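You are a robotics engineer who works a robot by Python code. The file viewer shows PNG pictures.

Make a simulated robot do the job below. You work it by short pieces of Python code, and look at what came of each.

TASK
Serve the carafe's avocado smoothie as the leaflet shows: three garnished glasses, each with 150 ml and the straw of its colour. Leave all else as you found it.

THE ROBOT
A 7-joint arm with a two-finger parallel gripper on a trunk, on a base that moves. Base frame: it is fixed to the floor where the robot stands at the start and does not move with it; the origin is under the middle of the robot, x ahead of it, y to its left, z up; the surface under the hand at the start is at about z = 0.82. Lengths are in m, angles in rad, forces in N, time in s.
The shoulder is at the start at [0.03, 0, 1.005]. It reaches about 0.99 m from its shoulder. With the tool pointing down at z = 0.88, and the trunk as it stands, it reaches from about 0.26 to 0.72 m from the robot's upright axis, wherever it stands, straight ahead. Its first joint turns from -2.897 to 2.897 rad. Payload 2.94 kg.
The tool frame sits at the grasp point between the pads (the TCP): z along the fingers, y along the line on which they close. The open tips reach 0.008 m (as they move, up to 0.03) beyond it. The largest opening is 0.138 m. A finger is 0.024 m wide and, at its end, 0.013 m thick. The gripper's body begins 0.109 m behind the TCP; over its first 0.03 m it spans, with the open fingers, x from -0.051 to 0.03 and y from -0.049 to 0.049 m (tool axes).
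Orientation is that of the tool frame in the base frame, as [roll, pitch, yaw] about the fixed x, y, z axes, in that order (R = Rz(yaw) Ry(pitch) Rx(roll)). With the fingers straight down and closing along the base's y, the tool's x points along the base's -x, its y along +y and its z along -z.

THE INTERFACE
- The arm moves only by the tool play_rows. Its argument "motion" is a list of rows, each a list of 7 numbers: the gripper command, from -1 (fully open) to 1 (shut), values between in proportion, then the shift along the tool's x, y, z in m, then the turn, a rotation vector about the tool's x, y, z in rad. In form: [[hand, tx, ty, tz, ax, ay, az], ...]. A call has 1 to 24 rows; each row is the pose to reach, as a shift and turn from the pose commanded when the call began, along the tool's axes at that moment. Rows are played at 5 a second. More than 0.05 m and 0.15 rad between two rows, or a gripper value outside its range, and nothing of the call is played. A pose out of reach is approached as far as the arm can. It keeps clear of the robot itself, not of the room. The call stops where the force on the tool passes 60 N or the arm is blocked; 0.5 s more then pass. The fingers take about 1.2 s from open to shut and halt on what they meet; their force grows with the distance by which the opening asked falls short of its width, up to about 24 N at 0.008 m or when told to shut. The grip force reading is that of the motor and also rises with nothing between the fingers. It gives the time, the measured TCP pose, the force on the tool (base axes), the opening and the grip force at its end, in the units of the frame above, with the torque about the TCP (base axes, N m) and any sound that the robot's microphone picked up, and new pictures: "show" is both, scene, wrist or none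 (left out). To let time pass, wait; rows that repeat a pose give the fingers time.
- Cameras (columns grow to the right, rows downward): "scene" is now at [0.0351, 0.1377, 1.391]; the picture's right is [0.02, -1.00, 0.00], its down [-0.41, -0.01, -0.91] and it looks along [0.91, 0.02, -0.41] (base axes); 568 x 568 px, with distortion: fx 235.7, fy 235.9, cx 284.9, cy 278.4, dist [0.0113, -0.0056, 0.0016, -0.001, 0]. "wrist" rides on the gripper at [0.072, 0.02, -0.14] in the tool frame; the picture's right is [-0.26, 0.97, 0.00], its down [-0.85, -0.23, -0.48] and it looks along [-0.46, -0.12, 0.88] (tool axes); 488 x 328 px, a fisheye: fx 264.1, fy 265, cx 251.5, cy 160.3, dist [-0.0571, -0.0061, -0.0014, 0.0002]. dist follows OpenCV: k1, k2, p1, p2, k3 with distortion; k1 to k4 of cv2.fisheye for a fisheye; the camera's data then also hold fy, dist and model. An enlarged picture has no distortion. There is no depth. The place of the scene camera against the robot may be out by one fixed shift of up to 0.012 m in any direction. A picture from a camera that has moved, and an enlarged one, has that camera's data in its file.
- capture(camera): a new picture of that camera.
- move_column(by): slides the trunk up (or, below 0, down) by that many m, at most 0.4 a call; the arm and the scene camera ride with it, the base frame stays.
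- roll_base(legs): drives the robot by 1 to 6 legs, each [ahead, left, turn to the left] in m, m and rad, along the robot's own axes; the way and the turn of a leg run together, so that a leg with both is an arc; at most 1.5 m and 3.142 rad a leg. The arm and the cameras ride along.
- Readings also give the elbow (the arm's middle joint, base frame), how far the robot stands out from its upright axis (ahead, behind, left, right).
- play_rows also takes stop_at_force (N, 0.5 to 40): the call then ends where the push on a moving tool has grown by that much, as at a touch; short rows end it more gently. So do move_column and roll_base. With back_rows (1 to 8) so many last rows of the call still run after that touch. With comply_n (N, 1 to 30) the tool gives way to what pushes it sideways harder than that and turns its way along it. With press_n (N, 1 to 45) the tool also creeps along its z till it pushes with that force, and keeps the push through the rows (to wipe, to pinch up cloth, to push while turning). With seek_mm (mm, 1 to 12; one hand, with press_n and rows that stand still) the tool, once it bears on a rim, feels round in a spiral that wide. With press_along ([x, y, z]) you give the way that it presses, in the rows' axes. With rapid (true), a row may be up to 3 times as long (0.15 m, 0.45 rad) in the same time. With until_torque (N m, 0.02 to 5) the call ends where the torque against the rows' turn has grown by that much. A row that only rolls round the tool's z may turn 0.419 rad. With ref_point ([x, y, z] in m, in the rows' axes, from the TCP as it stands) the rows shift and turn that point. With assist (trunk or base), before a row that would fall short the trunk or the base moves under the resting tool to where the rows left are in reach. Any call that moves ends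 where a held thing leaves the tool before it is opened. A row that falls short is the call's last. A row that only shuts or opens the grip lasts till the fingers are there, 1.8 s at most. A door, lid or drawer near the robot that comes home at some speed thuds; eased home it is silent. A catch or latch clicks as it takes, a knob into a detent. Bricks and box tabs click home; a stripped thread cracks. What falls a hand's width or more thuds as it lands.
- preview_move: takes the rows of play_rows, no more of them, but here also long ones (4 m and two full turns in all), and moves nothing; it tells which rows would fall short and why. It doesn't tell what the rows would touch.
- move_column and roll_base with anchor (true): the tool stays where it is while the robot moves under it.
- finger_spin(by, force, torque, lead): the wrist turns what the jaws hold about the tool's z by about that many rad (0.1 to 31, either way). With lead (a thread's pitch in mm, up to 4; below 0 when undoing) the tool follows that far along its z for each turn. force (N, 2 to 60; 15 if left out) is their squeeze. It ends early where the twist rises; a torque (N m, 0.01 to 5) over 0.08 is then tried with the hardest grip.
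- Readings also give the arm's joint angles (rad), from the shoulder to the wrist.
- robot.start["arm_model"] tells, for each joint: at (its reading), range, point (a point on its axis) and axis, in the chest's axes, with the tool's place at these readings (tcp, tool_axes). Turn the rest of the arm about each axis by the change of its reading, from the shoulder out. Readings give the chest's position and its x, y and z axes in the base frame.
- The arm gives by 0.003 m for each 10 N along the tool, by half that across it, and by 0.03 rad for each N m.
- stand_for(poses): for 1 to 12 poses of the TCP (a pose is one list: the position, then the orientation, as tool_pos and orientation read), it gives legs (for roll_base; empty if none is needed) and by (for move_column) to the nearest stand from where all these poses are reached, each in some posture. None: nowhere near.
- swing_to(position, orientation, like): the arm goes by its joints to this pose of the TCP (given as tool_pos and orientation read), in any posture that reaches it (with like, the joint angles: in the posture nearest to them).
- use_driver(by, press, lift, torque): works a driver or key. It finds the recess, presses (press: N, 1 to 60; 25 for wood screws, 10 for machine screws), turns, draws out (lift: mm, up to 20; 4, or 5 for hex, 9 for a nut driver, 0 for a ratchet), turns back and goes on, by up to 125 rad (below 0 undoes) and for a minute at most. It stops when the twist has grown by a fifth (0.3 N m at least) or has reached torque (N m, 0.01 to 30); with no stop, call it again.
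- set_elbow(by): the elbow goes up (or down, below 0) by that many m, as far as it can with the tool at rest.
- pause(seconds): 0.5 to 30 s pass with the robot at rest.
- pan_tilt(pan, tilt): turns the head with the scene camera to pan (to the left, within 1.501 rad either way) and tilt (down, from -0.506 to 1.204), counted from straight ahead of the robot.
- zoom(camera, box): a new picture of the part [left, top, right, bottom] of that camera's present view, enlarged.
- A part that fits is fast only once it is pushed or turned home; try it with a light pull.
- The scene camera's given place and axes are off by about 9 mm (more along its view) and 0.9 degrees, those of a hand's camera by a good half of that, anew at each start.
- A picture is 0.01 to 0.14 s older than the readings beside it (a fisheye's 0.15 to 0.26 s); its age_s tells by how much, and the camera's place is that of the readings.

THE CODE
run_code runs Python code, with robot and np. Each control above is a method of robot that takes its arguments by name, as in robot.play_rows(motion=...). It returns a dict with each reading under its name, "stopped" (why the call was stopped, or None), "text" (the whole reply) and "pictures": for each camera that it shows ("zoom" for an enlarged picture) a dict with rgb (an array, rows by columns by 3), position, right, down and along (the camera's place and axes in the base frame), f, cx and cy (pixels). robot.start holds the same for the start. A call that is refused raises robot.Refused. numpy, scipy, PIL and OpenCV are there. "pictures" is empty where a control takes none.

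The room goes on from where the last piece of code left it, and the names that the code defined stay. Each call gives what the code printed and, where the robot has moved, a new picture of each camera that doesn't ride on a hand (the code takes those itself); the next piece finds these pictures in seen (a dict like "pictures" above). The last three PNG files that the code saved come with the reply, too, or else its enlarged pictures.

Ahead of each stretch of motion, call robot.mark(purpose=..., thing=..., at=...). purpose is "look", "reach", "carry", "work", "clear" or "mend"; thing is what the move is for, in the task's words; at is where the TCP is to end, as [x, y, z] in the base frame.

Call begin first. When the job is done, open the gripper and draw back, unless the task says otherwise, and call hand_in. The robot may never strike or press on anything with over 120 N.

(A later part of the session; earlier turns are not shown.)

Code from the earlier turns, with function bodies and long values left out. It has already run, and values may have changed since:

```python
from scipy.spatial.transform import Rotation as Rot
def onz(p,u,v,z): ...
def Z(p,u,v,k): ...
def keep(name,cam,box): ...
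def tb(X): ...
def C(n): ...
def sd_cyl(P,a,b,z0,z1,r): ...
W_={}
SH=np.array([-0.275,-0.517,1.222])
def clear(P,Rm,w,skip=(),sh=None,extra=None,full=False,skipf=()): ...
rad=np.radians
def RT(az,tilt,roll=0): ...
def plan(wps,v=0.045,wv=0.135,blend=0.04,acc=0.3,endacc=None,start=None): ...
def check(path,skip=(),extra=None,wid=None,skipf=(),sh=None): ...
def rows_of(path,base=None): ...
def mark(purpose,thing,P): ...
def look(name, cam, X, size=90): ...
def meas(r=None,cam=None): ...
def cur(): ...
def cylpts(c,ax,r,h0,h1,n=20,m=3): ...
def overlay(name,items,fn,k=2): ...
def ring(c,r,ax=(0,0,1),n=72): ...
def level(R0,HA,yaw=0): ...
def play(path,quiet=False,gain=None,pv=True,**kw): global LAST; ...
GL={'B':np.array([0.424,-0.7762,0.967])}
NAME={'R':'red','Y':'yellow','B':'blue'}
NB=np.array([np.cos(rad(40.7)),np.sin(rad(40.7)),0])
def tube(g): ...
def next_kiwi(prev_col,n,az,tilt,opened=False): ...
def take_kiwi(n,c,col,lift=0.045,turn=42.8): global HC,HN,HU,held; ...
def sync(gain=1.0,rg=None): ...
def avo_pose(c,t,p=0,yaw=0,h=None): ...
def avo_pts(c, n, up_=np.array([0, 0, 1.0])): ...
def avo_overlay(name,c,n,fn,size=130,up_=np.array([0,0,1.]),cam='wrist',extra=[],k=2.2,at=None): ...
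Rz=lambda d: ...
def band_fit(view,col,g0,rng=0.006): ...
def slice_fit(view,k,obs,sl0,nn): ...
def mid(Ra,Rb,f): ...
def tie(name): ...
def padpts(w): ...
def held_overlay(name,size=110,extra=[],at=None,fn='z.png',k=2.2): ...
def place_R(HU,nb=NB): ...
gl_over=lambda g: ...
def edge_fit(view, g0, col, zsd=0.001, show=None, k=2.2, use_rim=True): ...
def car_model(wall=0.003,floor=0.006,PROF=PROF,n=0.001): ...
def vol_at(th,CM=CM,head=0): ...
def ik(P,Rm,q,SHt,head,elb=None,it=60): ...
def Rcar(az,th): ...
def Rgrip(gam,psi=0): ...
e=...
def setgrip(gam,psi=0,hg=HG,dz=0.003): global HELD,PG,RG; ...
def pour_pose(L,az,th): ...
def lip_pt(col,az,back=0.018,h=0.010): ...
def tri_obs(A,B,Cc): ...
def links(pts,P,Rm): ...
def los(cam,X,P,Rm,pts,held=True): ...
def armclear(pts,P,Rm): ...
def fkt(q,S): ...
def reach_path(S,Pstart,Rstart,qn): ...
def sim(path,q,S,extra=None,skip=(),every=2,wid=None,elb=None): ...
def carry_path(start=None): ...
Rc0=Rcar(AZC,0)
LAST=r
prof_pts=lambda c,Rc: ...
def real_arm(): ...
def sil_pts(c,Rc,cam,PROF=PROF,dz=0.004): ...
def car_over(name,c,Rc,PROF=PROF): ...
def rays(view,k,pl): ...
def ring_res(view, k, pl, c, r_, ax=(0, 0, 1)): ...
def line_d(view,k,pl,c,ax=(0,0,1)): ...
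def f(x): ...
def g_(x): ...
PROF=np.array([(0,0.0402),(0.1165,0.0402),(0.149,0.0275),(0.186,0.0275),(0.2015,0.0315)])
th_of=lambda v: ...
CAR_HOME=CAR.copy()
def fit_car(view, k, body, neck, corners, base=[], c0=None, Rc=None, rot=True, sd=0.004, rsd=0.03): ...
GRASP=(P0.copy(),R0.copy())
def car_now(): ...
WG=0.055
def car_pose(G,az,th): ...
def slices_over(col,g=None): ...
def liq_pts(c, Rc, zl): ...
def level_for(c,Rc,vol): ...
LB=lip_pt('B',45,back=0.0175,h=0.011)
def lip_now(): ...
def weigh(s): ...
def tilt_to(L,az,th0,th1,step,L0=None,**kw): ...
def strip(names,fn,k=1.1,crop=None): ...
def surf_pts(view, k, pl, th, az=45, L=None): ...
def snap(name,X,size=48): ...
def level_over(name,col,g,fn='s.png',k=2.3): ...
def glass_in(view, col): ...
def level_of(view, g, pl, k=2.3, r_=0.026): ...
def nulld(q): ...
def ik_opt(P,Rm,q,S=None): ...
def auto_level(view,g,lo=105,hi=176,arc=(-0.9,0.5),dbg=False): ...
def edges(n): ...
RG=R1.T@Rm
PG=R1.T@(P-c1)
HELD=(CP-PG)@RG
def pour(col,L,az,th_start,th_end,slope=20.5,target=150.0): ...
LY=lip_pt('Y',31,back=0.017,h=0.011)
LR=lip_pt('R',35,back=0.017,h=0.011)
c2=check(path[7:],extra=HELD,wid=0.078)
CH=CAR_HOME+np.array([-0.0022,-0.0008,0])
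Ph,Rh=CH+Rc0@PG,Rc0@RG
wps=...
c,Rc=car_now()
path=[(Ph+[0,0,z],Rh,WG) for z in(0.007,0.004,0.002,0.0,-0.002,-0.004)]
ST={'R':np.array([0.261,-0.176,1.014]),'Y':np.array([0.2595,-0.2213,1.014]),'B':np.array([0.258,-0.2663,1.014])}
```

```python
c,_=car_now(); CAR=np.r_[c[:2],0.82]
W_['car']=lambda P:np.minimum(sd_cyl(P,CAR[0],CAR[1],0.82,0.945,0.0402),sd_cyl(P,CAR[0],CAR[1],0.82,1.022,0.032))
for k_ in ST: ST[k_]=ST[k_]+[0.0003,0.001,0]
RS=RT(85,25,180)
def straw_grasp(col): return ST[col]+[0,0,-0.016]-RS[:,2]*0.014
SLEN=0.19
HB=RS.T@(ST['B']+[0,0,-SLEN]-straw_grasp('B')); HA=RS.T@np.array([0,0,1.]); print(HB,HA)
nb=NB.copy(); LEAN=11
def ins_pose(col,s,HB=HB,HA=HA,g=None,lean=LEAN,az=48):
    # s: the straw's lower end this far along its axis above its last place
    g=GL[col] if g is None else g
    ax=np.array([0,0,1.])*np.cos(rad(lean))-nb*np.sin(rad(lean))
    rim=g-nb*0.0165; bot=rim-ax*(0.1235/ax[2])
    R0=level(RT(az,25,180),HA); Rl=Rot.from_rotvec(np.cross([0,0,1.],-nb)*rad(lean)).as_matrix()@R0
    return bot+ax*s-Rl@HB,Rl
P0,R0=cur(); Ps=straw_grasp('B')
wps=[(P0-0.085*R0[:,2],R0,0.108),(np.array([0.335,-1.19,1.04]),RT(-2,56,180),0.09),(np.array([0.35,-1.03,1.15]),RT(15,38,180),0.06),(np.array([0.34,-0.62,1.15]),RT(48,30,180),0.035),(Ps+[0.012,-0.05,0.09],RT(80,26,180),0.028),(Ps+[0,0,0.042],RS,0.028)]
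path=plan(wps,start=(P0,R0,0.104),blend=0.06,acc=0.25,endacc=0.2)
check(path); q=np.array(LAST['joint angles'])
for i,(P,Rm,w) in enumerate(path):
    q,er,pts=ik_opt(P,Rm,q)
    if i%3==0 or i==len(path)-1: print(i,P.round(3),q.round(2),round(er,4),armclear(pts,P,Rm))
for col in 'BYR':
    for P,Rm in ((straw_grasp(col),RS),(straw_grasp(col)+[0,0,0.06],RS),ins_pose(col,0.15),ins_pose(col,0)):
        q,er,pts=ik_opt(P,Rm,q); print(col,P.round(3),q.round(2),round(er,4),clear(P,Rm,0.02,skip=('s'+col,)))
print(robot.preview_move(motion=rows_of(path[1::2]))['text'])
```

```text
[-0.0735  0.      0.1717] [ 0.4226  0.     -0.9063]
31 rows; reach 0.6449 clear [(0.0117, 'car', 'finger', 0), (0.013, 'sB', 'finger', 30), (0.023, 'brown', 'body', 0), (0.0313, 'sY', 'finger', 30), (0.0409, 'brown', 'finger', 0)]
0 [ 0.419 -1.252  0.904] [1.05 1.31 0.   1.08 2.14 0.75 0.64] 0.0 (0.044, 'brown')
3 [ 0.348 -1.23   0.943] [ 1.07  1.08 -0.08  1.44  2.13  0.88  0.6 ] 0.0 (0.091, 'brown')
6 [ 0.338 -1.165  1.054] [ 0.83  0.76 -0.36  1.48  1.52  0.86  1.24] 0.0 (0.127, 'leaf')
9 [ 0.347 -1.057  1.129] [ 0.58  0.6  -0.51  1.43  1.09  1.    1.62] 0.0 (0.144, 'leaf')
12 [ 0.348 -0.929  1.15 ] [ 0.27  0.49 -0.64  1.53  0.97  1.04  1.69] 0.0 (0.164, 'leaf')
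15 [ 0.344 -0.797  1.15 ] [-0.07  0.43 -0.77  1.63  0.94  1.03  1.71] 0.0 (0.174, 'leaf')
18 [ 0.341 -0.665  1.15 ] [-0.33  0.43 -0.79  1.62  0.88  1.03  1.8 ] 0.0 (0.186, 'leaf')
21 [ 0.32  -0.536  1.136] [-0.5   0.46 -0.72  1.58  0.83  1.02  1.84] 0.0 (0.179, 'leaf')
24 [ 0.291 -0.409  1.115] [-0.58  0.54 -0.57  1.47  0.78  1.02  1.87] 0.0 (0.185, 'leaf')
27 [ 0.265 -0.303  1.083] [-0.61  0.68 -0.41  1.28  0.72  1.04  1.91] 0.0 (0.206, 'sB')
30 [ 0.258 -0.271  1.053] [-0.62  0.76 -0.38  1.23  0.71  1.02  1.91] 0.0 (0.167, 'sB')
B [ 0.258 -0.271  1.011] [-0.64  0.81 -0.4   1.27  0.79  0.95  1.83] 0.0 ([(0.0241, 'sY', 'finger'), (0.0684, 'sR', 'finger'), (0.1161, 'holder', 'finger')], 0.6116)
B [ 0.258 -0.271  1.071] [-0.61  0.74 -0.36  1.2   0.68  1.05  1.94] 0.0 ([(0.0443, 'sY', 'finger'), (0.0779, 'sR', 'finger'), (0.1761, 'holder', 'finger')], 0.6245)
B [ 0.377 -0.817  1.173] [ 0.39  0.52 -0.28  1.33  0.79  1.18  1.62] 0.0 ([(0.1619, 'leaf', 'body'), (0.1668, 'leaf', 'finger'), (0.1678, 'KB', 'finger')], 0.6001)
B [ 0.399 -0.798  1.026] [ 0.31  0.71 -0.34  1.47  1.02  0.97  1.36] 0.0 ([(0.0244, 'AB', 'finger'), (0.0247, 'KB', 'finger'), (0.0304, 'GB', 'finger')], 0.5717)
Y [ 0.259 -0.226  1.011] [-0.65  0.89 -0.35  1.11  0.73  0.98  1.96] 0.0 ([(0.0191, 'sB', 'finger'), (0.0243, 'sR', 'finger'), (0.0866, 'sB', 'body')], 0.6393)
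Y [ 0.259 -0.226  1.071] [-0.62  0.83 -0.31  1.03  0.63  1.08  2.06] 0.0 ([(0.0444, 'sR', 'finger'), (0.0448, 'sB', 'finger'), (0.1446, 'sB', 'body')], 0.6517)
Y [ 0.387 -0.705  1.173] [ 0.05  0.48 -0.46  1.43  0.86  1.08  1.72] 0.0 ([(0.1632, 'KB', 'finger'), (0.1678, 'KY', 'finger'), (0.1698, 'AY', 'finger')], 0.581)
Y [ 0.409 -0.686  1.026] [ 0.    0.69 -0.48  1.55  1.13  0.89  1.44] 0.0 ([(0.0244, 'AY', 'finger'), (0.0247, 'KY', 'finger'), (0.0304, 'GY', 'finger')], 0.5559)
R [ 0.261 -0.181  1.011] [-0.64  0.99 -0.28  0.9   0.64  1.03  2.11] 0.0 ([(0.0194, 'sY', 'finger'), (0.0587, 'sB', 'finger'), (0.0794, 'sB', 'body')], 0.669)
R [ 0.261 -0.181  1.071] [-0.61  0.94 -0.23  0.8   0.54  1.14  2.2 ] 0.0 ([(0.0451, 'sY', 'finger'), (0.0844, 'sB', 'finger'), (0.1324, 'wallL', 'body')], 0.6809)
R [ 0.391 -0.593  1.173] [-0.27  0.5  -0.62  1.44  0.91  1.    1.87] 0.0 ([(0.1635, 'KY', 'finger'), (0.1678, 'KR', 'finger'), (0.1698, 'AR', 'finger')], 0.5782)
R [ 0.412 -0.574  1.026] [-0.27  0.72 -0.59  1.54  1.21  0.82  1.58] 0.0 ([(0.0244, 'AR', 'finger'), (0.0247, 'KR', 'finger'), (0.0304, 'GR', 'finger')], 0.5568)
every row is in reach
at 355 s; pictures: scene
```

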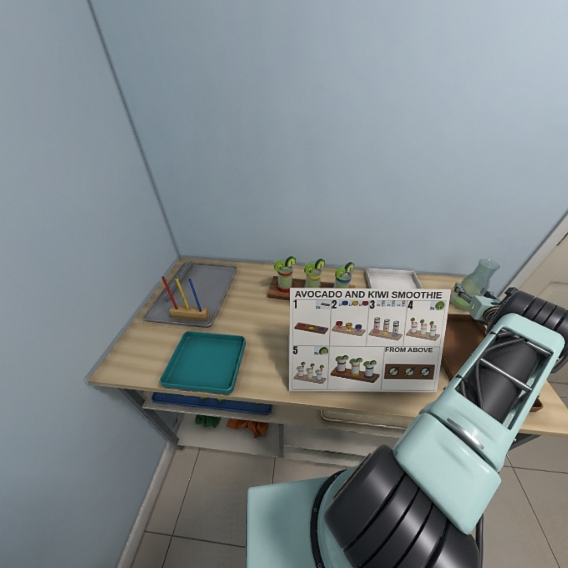

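```python
mark('clear','carafe',P0-0.085*R0[:,2])
r=play([(P0,R0,0.104)],gain=0); assert r['width']>0.098
r=play(path[:4],gain=0,quiet=True)
mark('reach','blue straw',Ps)
r=play(path[4:]); print(real_arm())
sync(1)
def straw_over(top,ax=np.array([0,0,1.]),L=0.15):
    return [(ring(top,0.004,ax,n=16),(255,255,255)),(ring(top-ax*L,0.004,ax,n=16),(255,255,255)),(np.array([top-ax*z for z in np.linspace(0,L,16)]),(255,0,255))]
look('w_sB','wrist',ST['B']+[0,0,-0.01],110); tie('w_sB'); overlay('w_sB',straw_over(ST['B'])+straw_over(ST['Y'])+[(padpts(LAST['width']),(255,255,0))],'w.png',2.2)
look('s_car9','scene',CAR+[0,0,0.1],90); overlay('s_car9',car_over('s_car9',np.array([0.436,-1.258,0.82]),np.eye(3),PROF),'s.png',1.6)
```

```text
t 355.6 tcp [ 0.4258 -1.2528  0.9023] w 0.1039 gf 0.1 F [0.1, -0.6, -1.1] T [0.01, -0.03, -0.01] stopped None q [1.011, 1.339, -0.07, 1.033, 2.182, 0.771, 0.689] elbow [ 0.002 -0.993  1.203] sh z 1.154
  | mean force: [0.22, 0.04, -0.08]
   err [-0.0001  0.0008  0.0005] [ 0.0011 -0.0037 -0.0015]
t 363.7 tcp [ 0.2587 -0.2707  1.0514] w 0.0276 gf 0.1 F [-0.1, -0.6, 0.2] T [0.0, 0.01, 0.01] stopped None q [-0.421, 0.737, -0.028, 1.218, 0.44, 0.944, 2.049] elbow [-0.032 -0.576  1.4  ] sh z 1.1535
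   err [ 0.001   0.0005 -0.0013] [0.0014 0.0028 0.    ]
(0.165, 'sB')
tie [ 0.0008 -0.0002  0.0001] [-0.0005  0.0021 -0.0014]
at 364 s; pictures: scene, w.png, s.png
```

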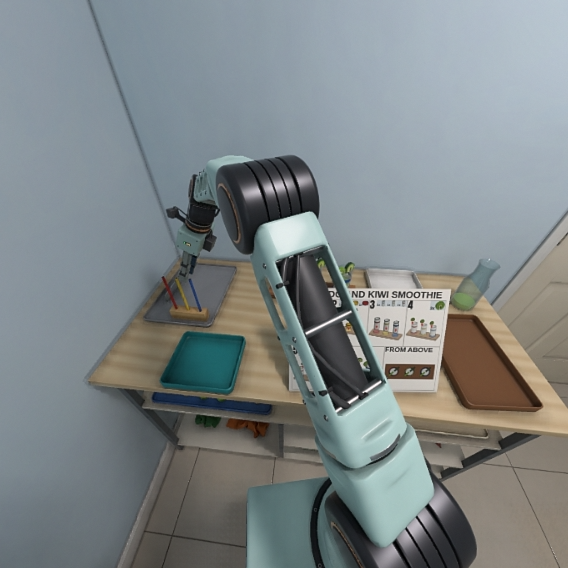

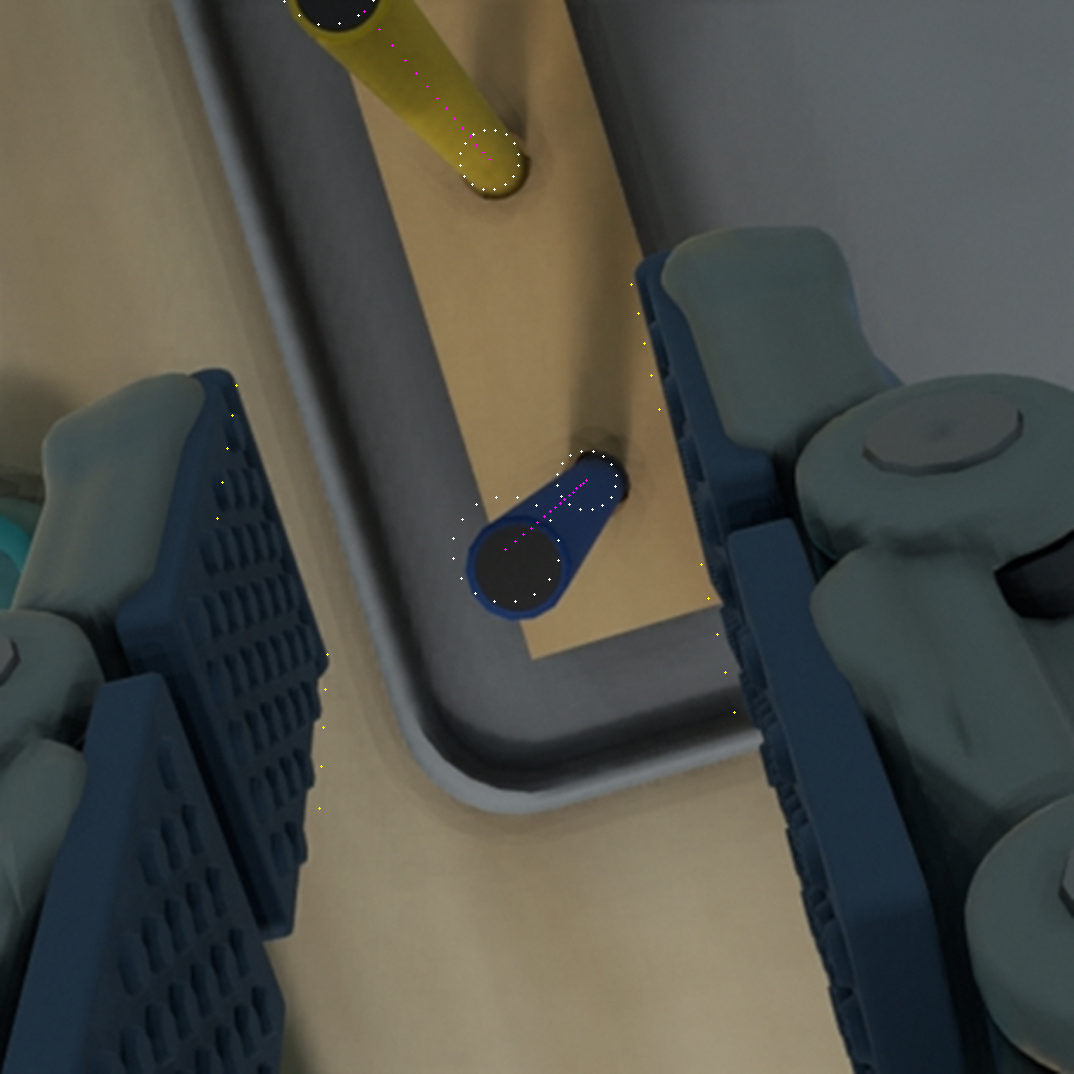

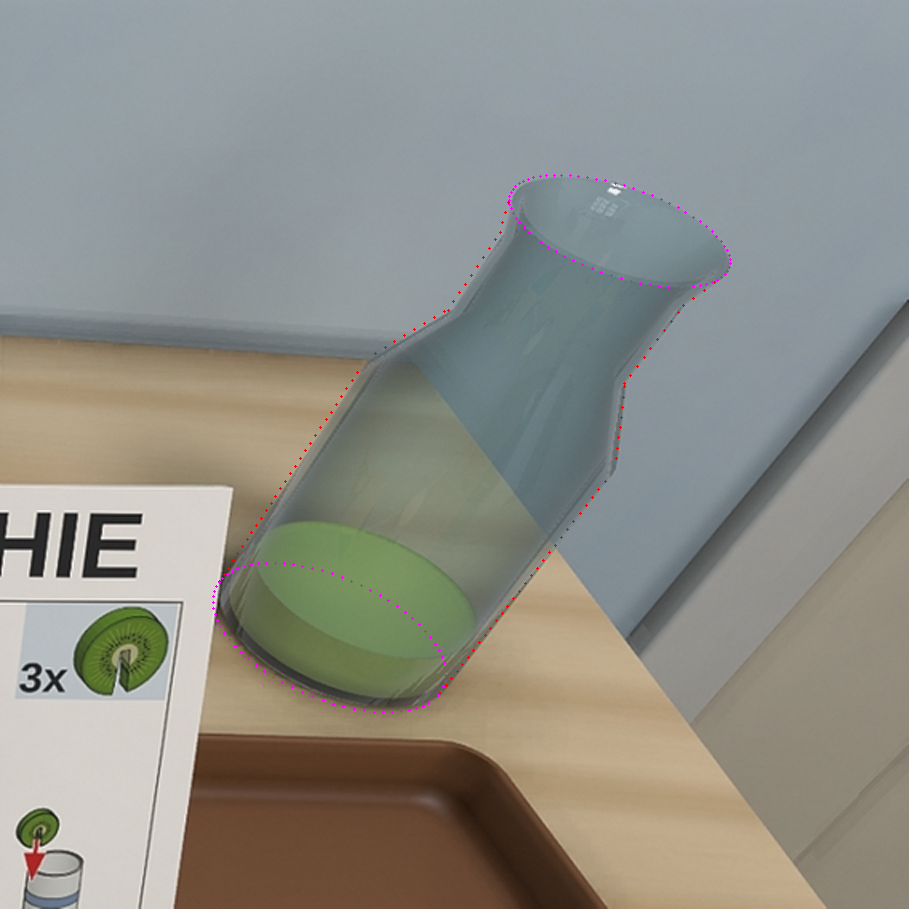

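```python
top=tb(onz(*Z(C('w_sB'),519,567,2.2),1.014)); foot=tb(onz(*Z(C('w_sB'),597,484,2.2),0.865)); print(top,foot)
ST['B']=top; axS=(top-foot)/np.linalg.norm(top-foot); print(axS)
WS=0.003
def take_straw(col):
    Ps=straw_grasp(col)
    path=plan([(Ps+[0,0,0.02],RS,0.024),(Ps,RS,0.018)],blend=0.01,acc=0.15,v=0.02)
    check(path,skip=('s'+col,))
    return play(path+[(Ps,RS,WS),(Ps,RS,WS)],gain=0)
r=take_straw('B')
look('w_sB2','wrist',ST['B']+[0,0,-0.01],110); tie('w_sB2'); overlay('w_sB2',straw_over(ST['B'],axS)+[(padpts(LAST['width']),(255,255,0))],'w.png',2.2)
```

```text
[ 0.2588 -0.2669  1.014 ] [ 0.2595 -0.2663  0.865 ]
[-0.0047 -0.0043  1.    ]
7 rows; reach 0.6201 clear [(0.0253, 'sY', 'finger', 5), (0.0693, 'sR', 'finger', 1), (0.1163, 'holder', 'finger', 6)]
t 366.2 tcp [ 0.258  -0.272   1.0114] w 0.0079 gf 19.3 F [0.7, 0.0, -0.9] T [-0.01, 0.02, 0.01] stopped None q [-0.41, 0.775, -0.012, 1.271, 0.461, 0.862, 2.004] elbow [-0.021 -0.574  1.384] sh z 1.1535
  | mean force: [0.17, -0.33, 0.19]
   err [-0.0003  0.0008  0.0007] [ 0.0031  0.0044 -0.0008]
tie [-0.0002 -0.0001 -0.001 ] [-0.001   0.0056 -0.0009]
at 366 s; pictures: scene, w.png
```

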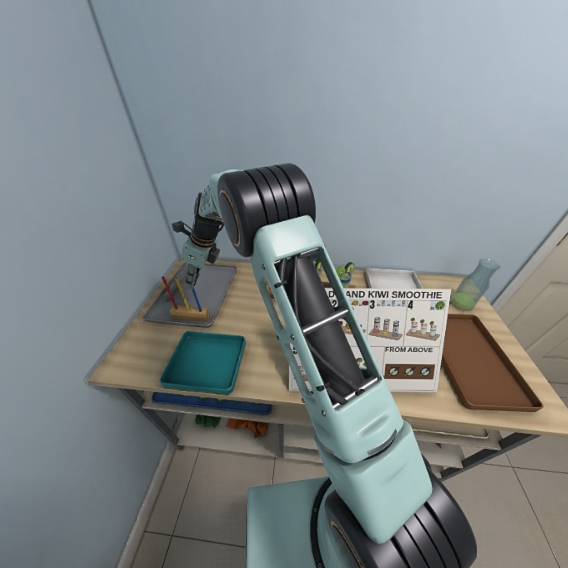

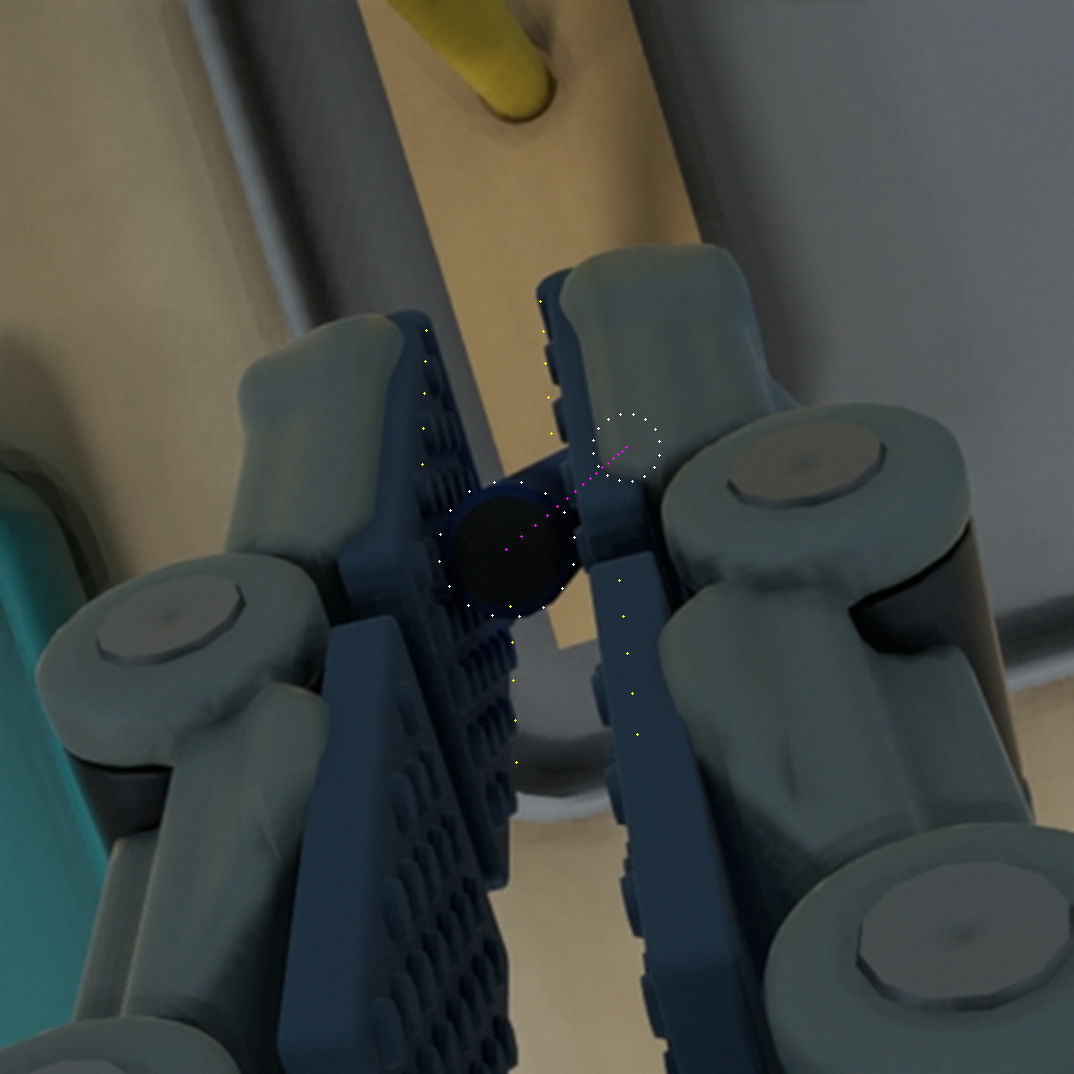

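```python
def carry_straw(col,top,axS):
    global HB,HA,HELD
    P0,R0=cur(); HA=R0.T@axS; HA[1]=0; HA/=np.linalg.norm(HA); HT=R0.T@(top-P0); HT[1]=0; HB=HT-HA*SLEN
    HELD=cylpts(HB,HA,0.004,0,SLEN,n=8,m=40)
    Pi,Ri=ins_pose(col,0.145,HB,HA); Pj,_=ins_pose(col,0.19,HB,HA)
    wps=[(P0+[0,0,0.075],R0,WS),(np.array([0.315,P0[1]-0.12,1.195]),mid(R0,Ri,0.35),WS),(Pj+[0,0.03,0.005],mid(R0,Ri,0.95),WS),(Pj-0.012*Ri@HA,Ri,WS),(Pi,Ri,WS)]
    path=plan(wps,blend=0.035,acc=0.15,endacc=0.15)
    c=check(path,skip=('s'+col,'holder','table'),extra=HELD,wid=0.008); sim(path,np.array(LAST['joint angles']),SH,every=0,elb=-0.4)
    low=[((P+Rm@HB)-(P0+R0@HB)).round(3) for P,Rm,w in path[:6]]; print(low)
    assert c>0.008
    mark('carry','%s straw to the %s glass'%(NAME[col],NAME[col]),ins_pose(col,0,HB,HA)[0])
    r=play(path,gain=0.5); W_.pop('s'+col); print(real_arm())
def straw_look(col,tag):
    P,Rm=cur(); b=P+Rm@HB; ax=Rm@HA; g=GL[col]
    it=[(ring(b,0.004,ax,n=16),(255,255,255)),(ring(b+ax*SLEN,0.004,ax,n=16),(255,255,255)),(np.array([b+ax*z for z in np.linspace(0,SLEN,20)]),(255,255,255))]
    look('w_'+tag,'wrist',(g+b)/2,110); tie('w_'+tag); overlay('w_'+tag,it+gl_over(g),'w.png',2.2)
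    look('s_'+tag,'scene',(g+b+ax*SLEN)/2+[0,0,-0.04],80); overlay('s_'+tag,it+gl_over(g),'s.png',2.2); print(b,ax)
carry_straw('B',ST['B'],axS); straw_look('B','sB3')
```

```text
22 rows; reach 0.6248 clear [(0.0167, 'KB', 'held', 21), (0.018, 'AB', 'held', 21), (0.0181, 'GB', 'held', 21), (0.0253, 'sY', 'finger', 0), (0.0358, 'sY', 'held', 0)]
arm worst (0.133, 'sB', 0) max dq [0.09 0.05 0.1  0.07 0.07 0.05 0.05]
[array([0.   , 0.   , 0.005]), array([0.   , 0.   , 0.017]), array([0.   , 0.   , 0.035]), array([ 0.001, -0.002,  0.06 ]), array([ 0.008, -0.014,  0.087]), array([ 0.022, -0.038,  0.113])]
t 371.0 tcp [ 0.3787 -0.8152  1.1715] w 0.0079 gf 20.0 F [0.4, 0.6, -0.1] T [0.01, -0.03, -0.01] stopped None q [0.393, 0.522, -0.269, 1.325, 0.777, 1.185, 1.627] elbow [-0.045 -0.778  1.449] sh z 1.1535
   err [0.0006 0.0008 0.0035] [-0.002   0.0027  0.0044]
(0.205, 'leaf')
tie [ 0.0002 -0.0016 -0.0017] [ 0.0039 -0.0003  0.0006]
[ 0.4089 -0.7879  0.9875] [-0.1438 -0.124   0.9818]
at 371 s; pictures: scene, w.png, s.png
```

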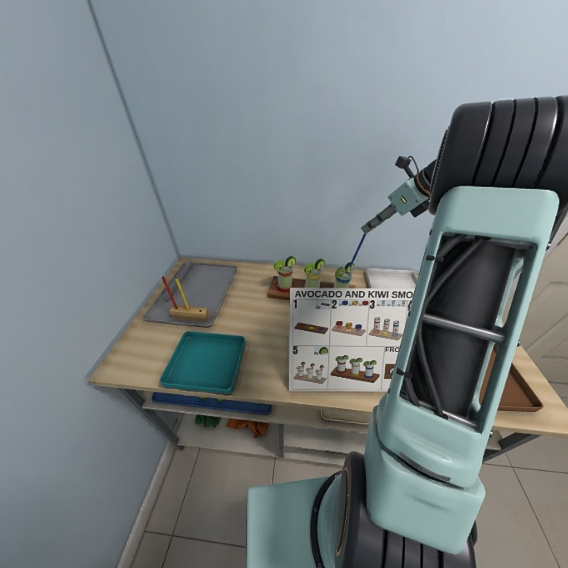

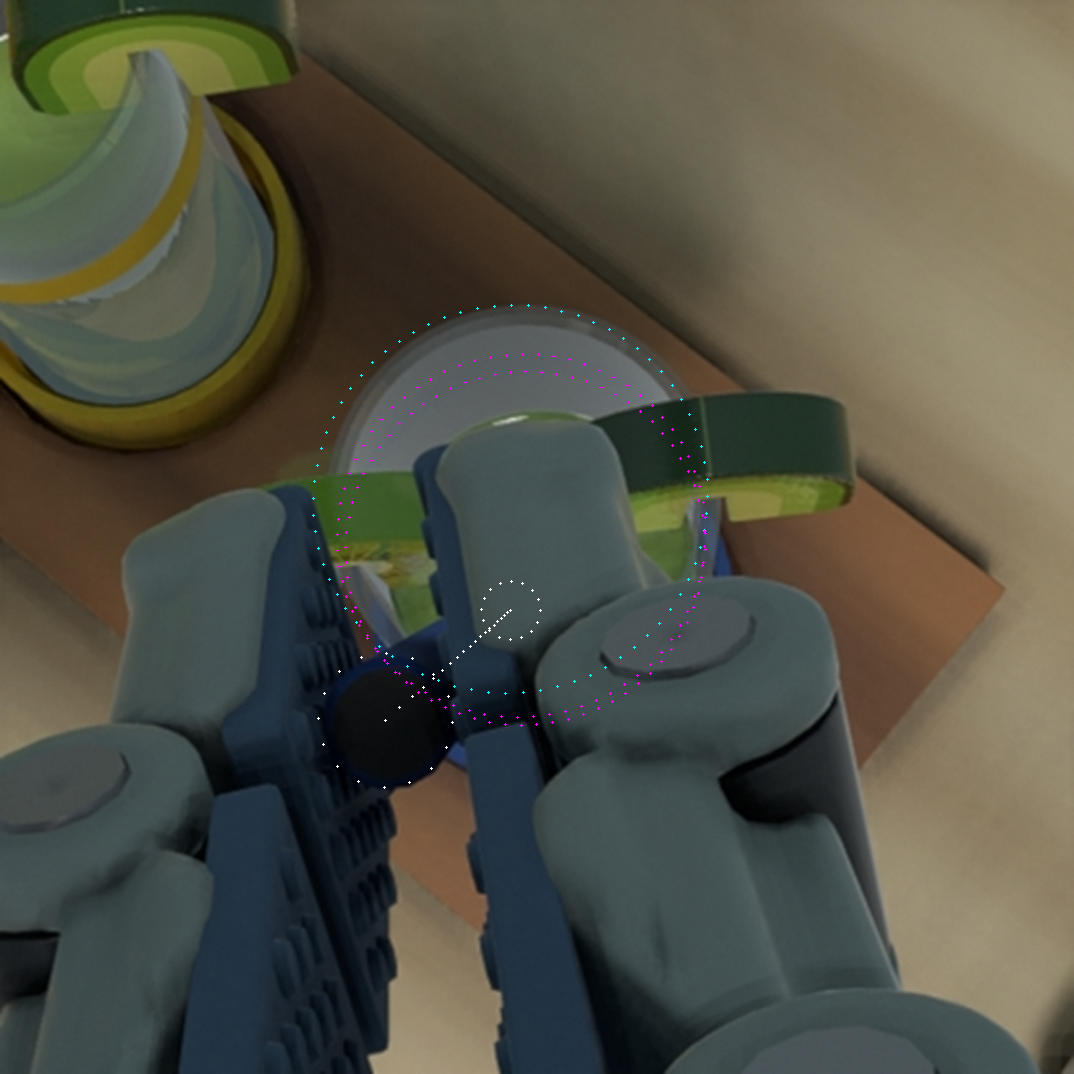

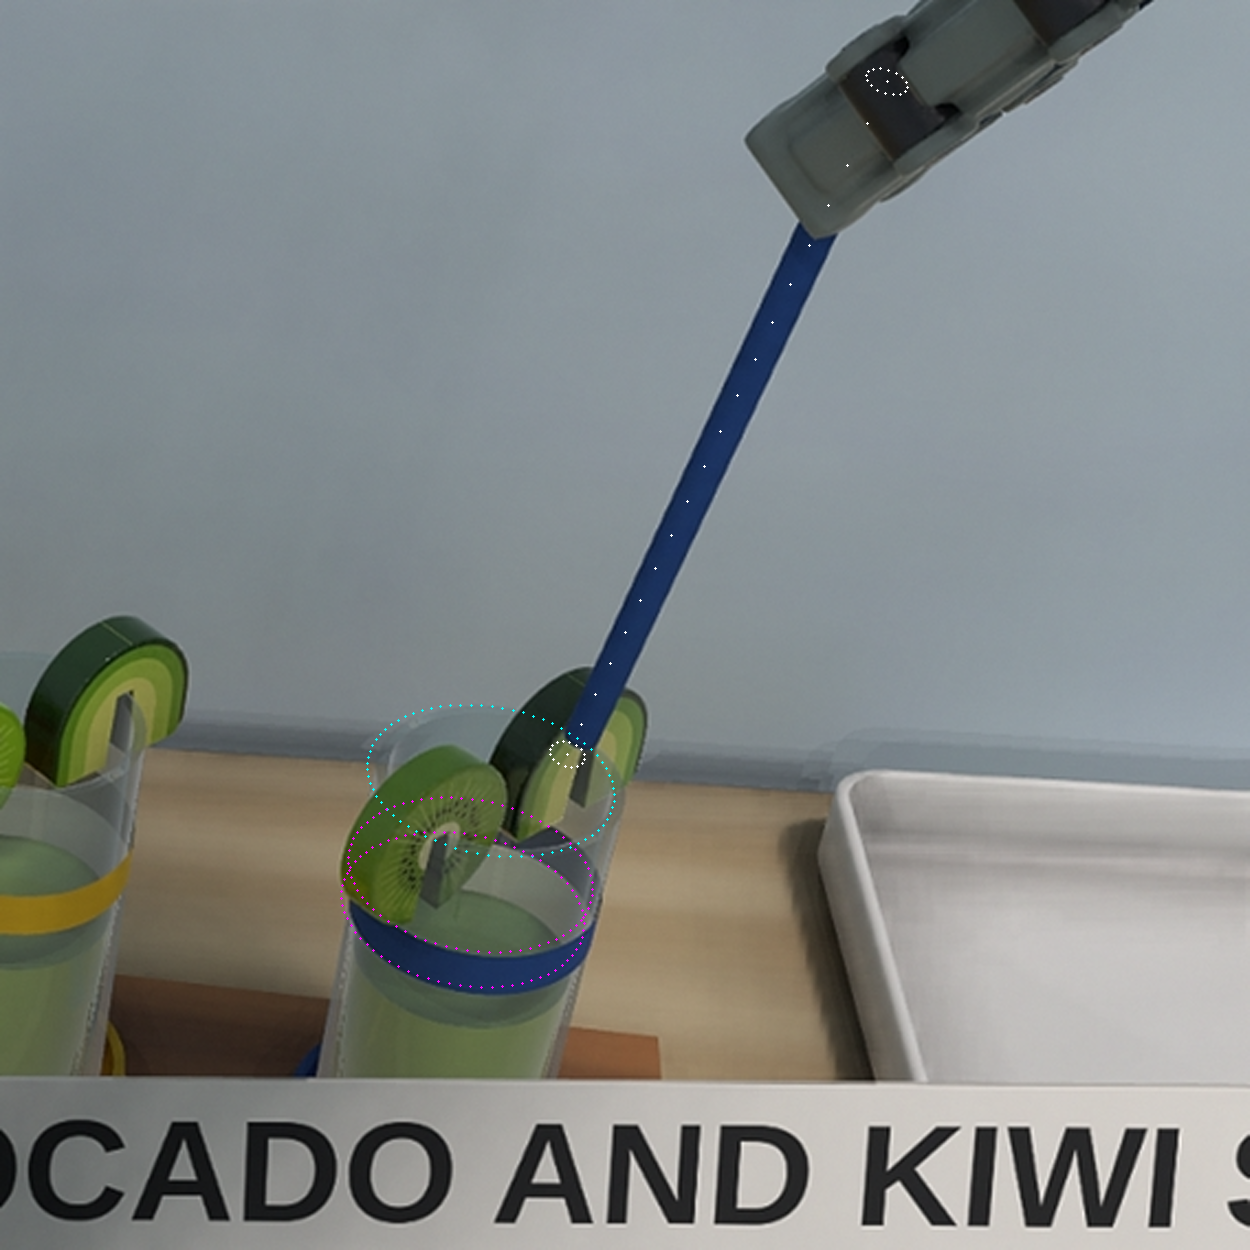

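```python
g=GL['B']+0.0016*e
SLEN_=0.1855; HB=HB+HA*(SLEN-SLEN_); SLEN=SLEN_; HELD=cylpts(HB,HA,0.004,0,SLEN,n=8,m=40)
Pi,Ri=ins_pose('B',0.125,HB,HA,g); Pe,_=ins_pose('B',0.010,HB,HA,g)
path=plan([(Pi,Ri,WS),(Pe,Ri,WS)],v=0.022,blend=0.01,acc=0.2,endacc=0.2); check(path,skip=('GB','cB','board','table'),extra=HELD,wid=0.008)
r=play(path,gain=0,quiet=True)
r=play([(ins_pose('B',s_,HB,HA,g)[0],Ri,WS) for s_ in(0.005,0.001,-0.003,-0.006)],gain=0,stop_at_force=2.5)
straw_look('B','sB4')
```

```text
11 rows; reach 0.5992 clear [(0.0053, 'AB', 'held', 4), (0.0078, 'KB', 'held', 5), (0.0317, 'AB', 'finger', 10), (0.0675, 'KB', 'finger', 6), (0.0844, 'GY', 'held', 5)]
t 374.8 tcp [ 0.4014 -0.7991  1.0231] w 0.0079 gf 20.0 F [0.4, 1.0, 0.6] T [0.03, -0.01, 0.04] stopped stopped in row 4: the force on the tool changed by as much as was asked; the commanded pose now lies on the row's line, as far along as the tool got q [0.405, 0.702, -0.188, 1.461, 0.908, 0.918, 1.417] elbow [ 0.006 -0.79   1.405] sh z 1.1535
  | stopped in row 4: the force on the tool changed by as much as was asked; the commanded pose now lies on the row's line, as far along as the tool got
   err [-0.0003 -0.0013  0.0078] [-0.0004  0.0015  0.0004]
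tie [ 0.0007 -0.0006  0.0003] [ 0.001   0.0007 -0.0007]
[ 0.431  -0.7718  0.8452] [-0.1443 -0.1244  0.9817]
at 375 s; pictures: scene, w.png, s.png
```

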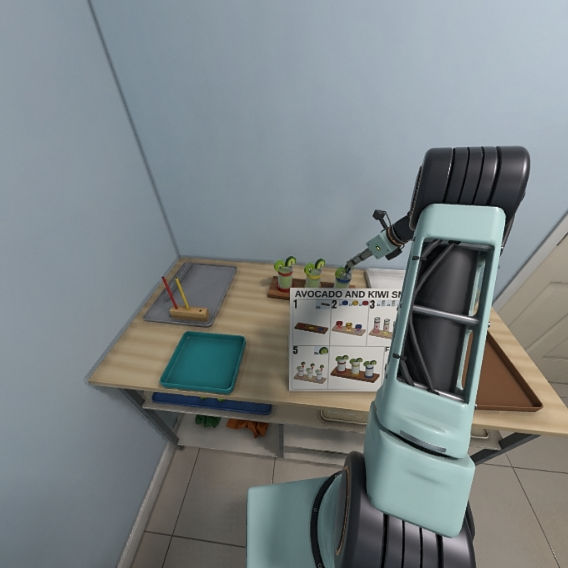

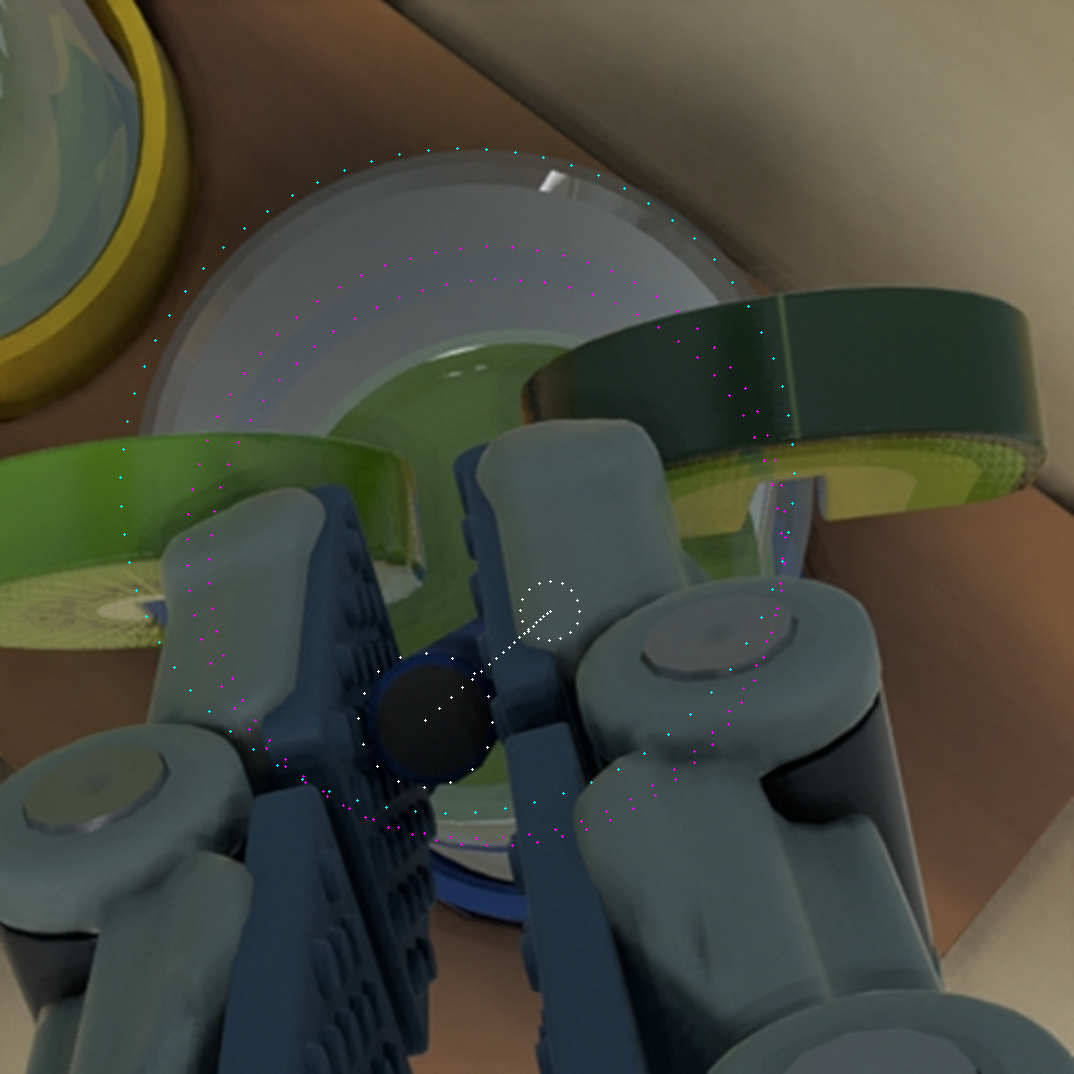

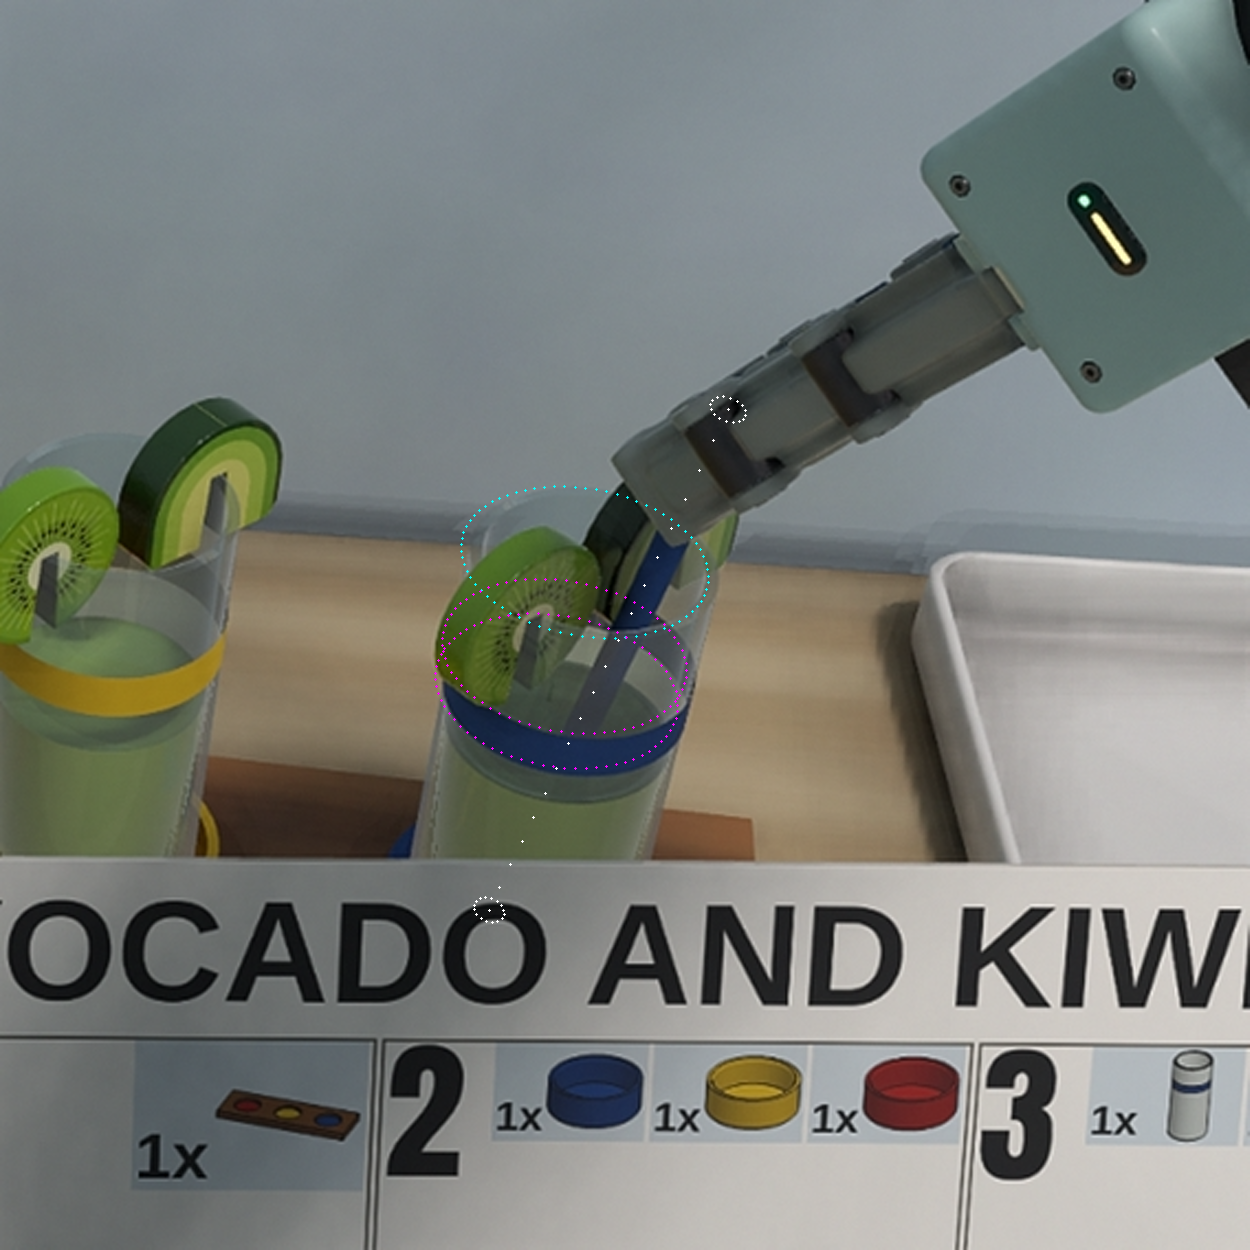

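```python
print(W_.keys())
print(cur())
print(meas())
```

```text
dict_keys(['sY', 'sR', 'holder', 'rail', 'wallL', 'wallB', 'table', 'leaf', 'board', 'teal', 'cB', 'cY', 'cR', 'GB', 'GY', 'GR', 'KB', 'KY', 'KR', 'AB', 'AY', 'AR', 'gusR', 'gusL', 'white', 'brown', 'car'])
(array([ 0.4008, -0.7988,  1.023 ]), array([[ 0.5349,  0.7414,  0.4052],
       [ 0.6122, -0.6706,  0.4189],
       [ 0.5823,  0.024 , -0.8126]]))
(array([ 0.4014, -0.7991,  1.0231]), array([[ 0.5353,  0.7417,  0.4041],
       [ 0.6126, -0.6703,  0.4188],
       [ 0.5815,  0.0234, -0.8132]]))
at 375 s; pictures: none, as the robot has not moved
```

```python
straw_look('B','Bin')
P0,R0=cur()
print('top',P0+R0@(HB+HA*SLEN),'bot',P0+R0@HB, HB,HA)
print(straw_grasp('Y'),straw_grasp('R'),ST, WS, LEAN, nb)
print(LAST['text'])
```

```text
tie [ 0.0007 -0.0006  0.0003] [ 0.001   0.0007 -0.0007]
[ 0.431  -0.7718  0.8452] [-0.1443 -0.1244  0.9817]
top [ 0.4042 -0.7948  1.0273] bot [ 0.431  -0.7718  0.8452] [-0.0708  0.      0.168 ] [ 0.4183  0.     -0.9083]
[ 0.2593 -0.2262  1.0107] [ 0.2608 -0.1809  1.0107] {'R': array([ 0.2613, -0.175 ,  1.014 ]), 'Y': array([ 0.2598, -0.2203,  1.014 ]), 'B': array([ 0.2588, -0.2669,  1.014 ])} 0.003 11 [0.7581 0.6521 0.    ]
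clock: 374.8
tool_pos: [0.8259, -0.3063, 1.0235]
orientation: [3.112, -0.62, 0.66]
contact_force: [0.4, 1.0, 0.6]
wrist_torque: [0.03, -0.01, 0.04]
width: 0.0079
gripper_force: 20.0
joint angles: [0.405, 0.702, -0.188, 1.461, 0.908, 0.918, 1.417]
elbow: [0.4396, -0.2216, 1.4054]
joints allow a turn about the tool's z of: [1.745, -5.585]
trunk travel left (down, up): [-0.374, 0.079]
robot x, y, heading: [0.1672, -0.1168, 0.014]
stands out: [0.681, 0.283, 0.283, 0.342]
chest position: [0.1731, -0.1157, 1.1535]
chest axes: [[0.9999, 0.0102, 0.0], [-0.0102, 0.9999, 0.0], [0.0, 0.0, 1.0]]
head pan, tilt: [-0.098, 0.698]
stopped in row 4: the force on the tool changed by as much as was asked; the commanded pose now lies on the row's line, as far along as the tool got
at 375 s; pictures: w.png, s.png
```

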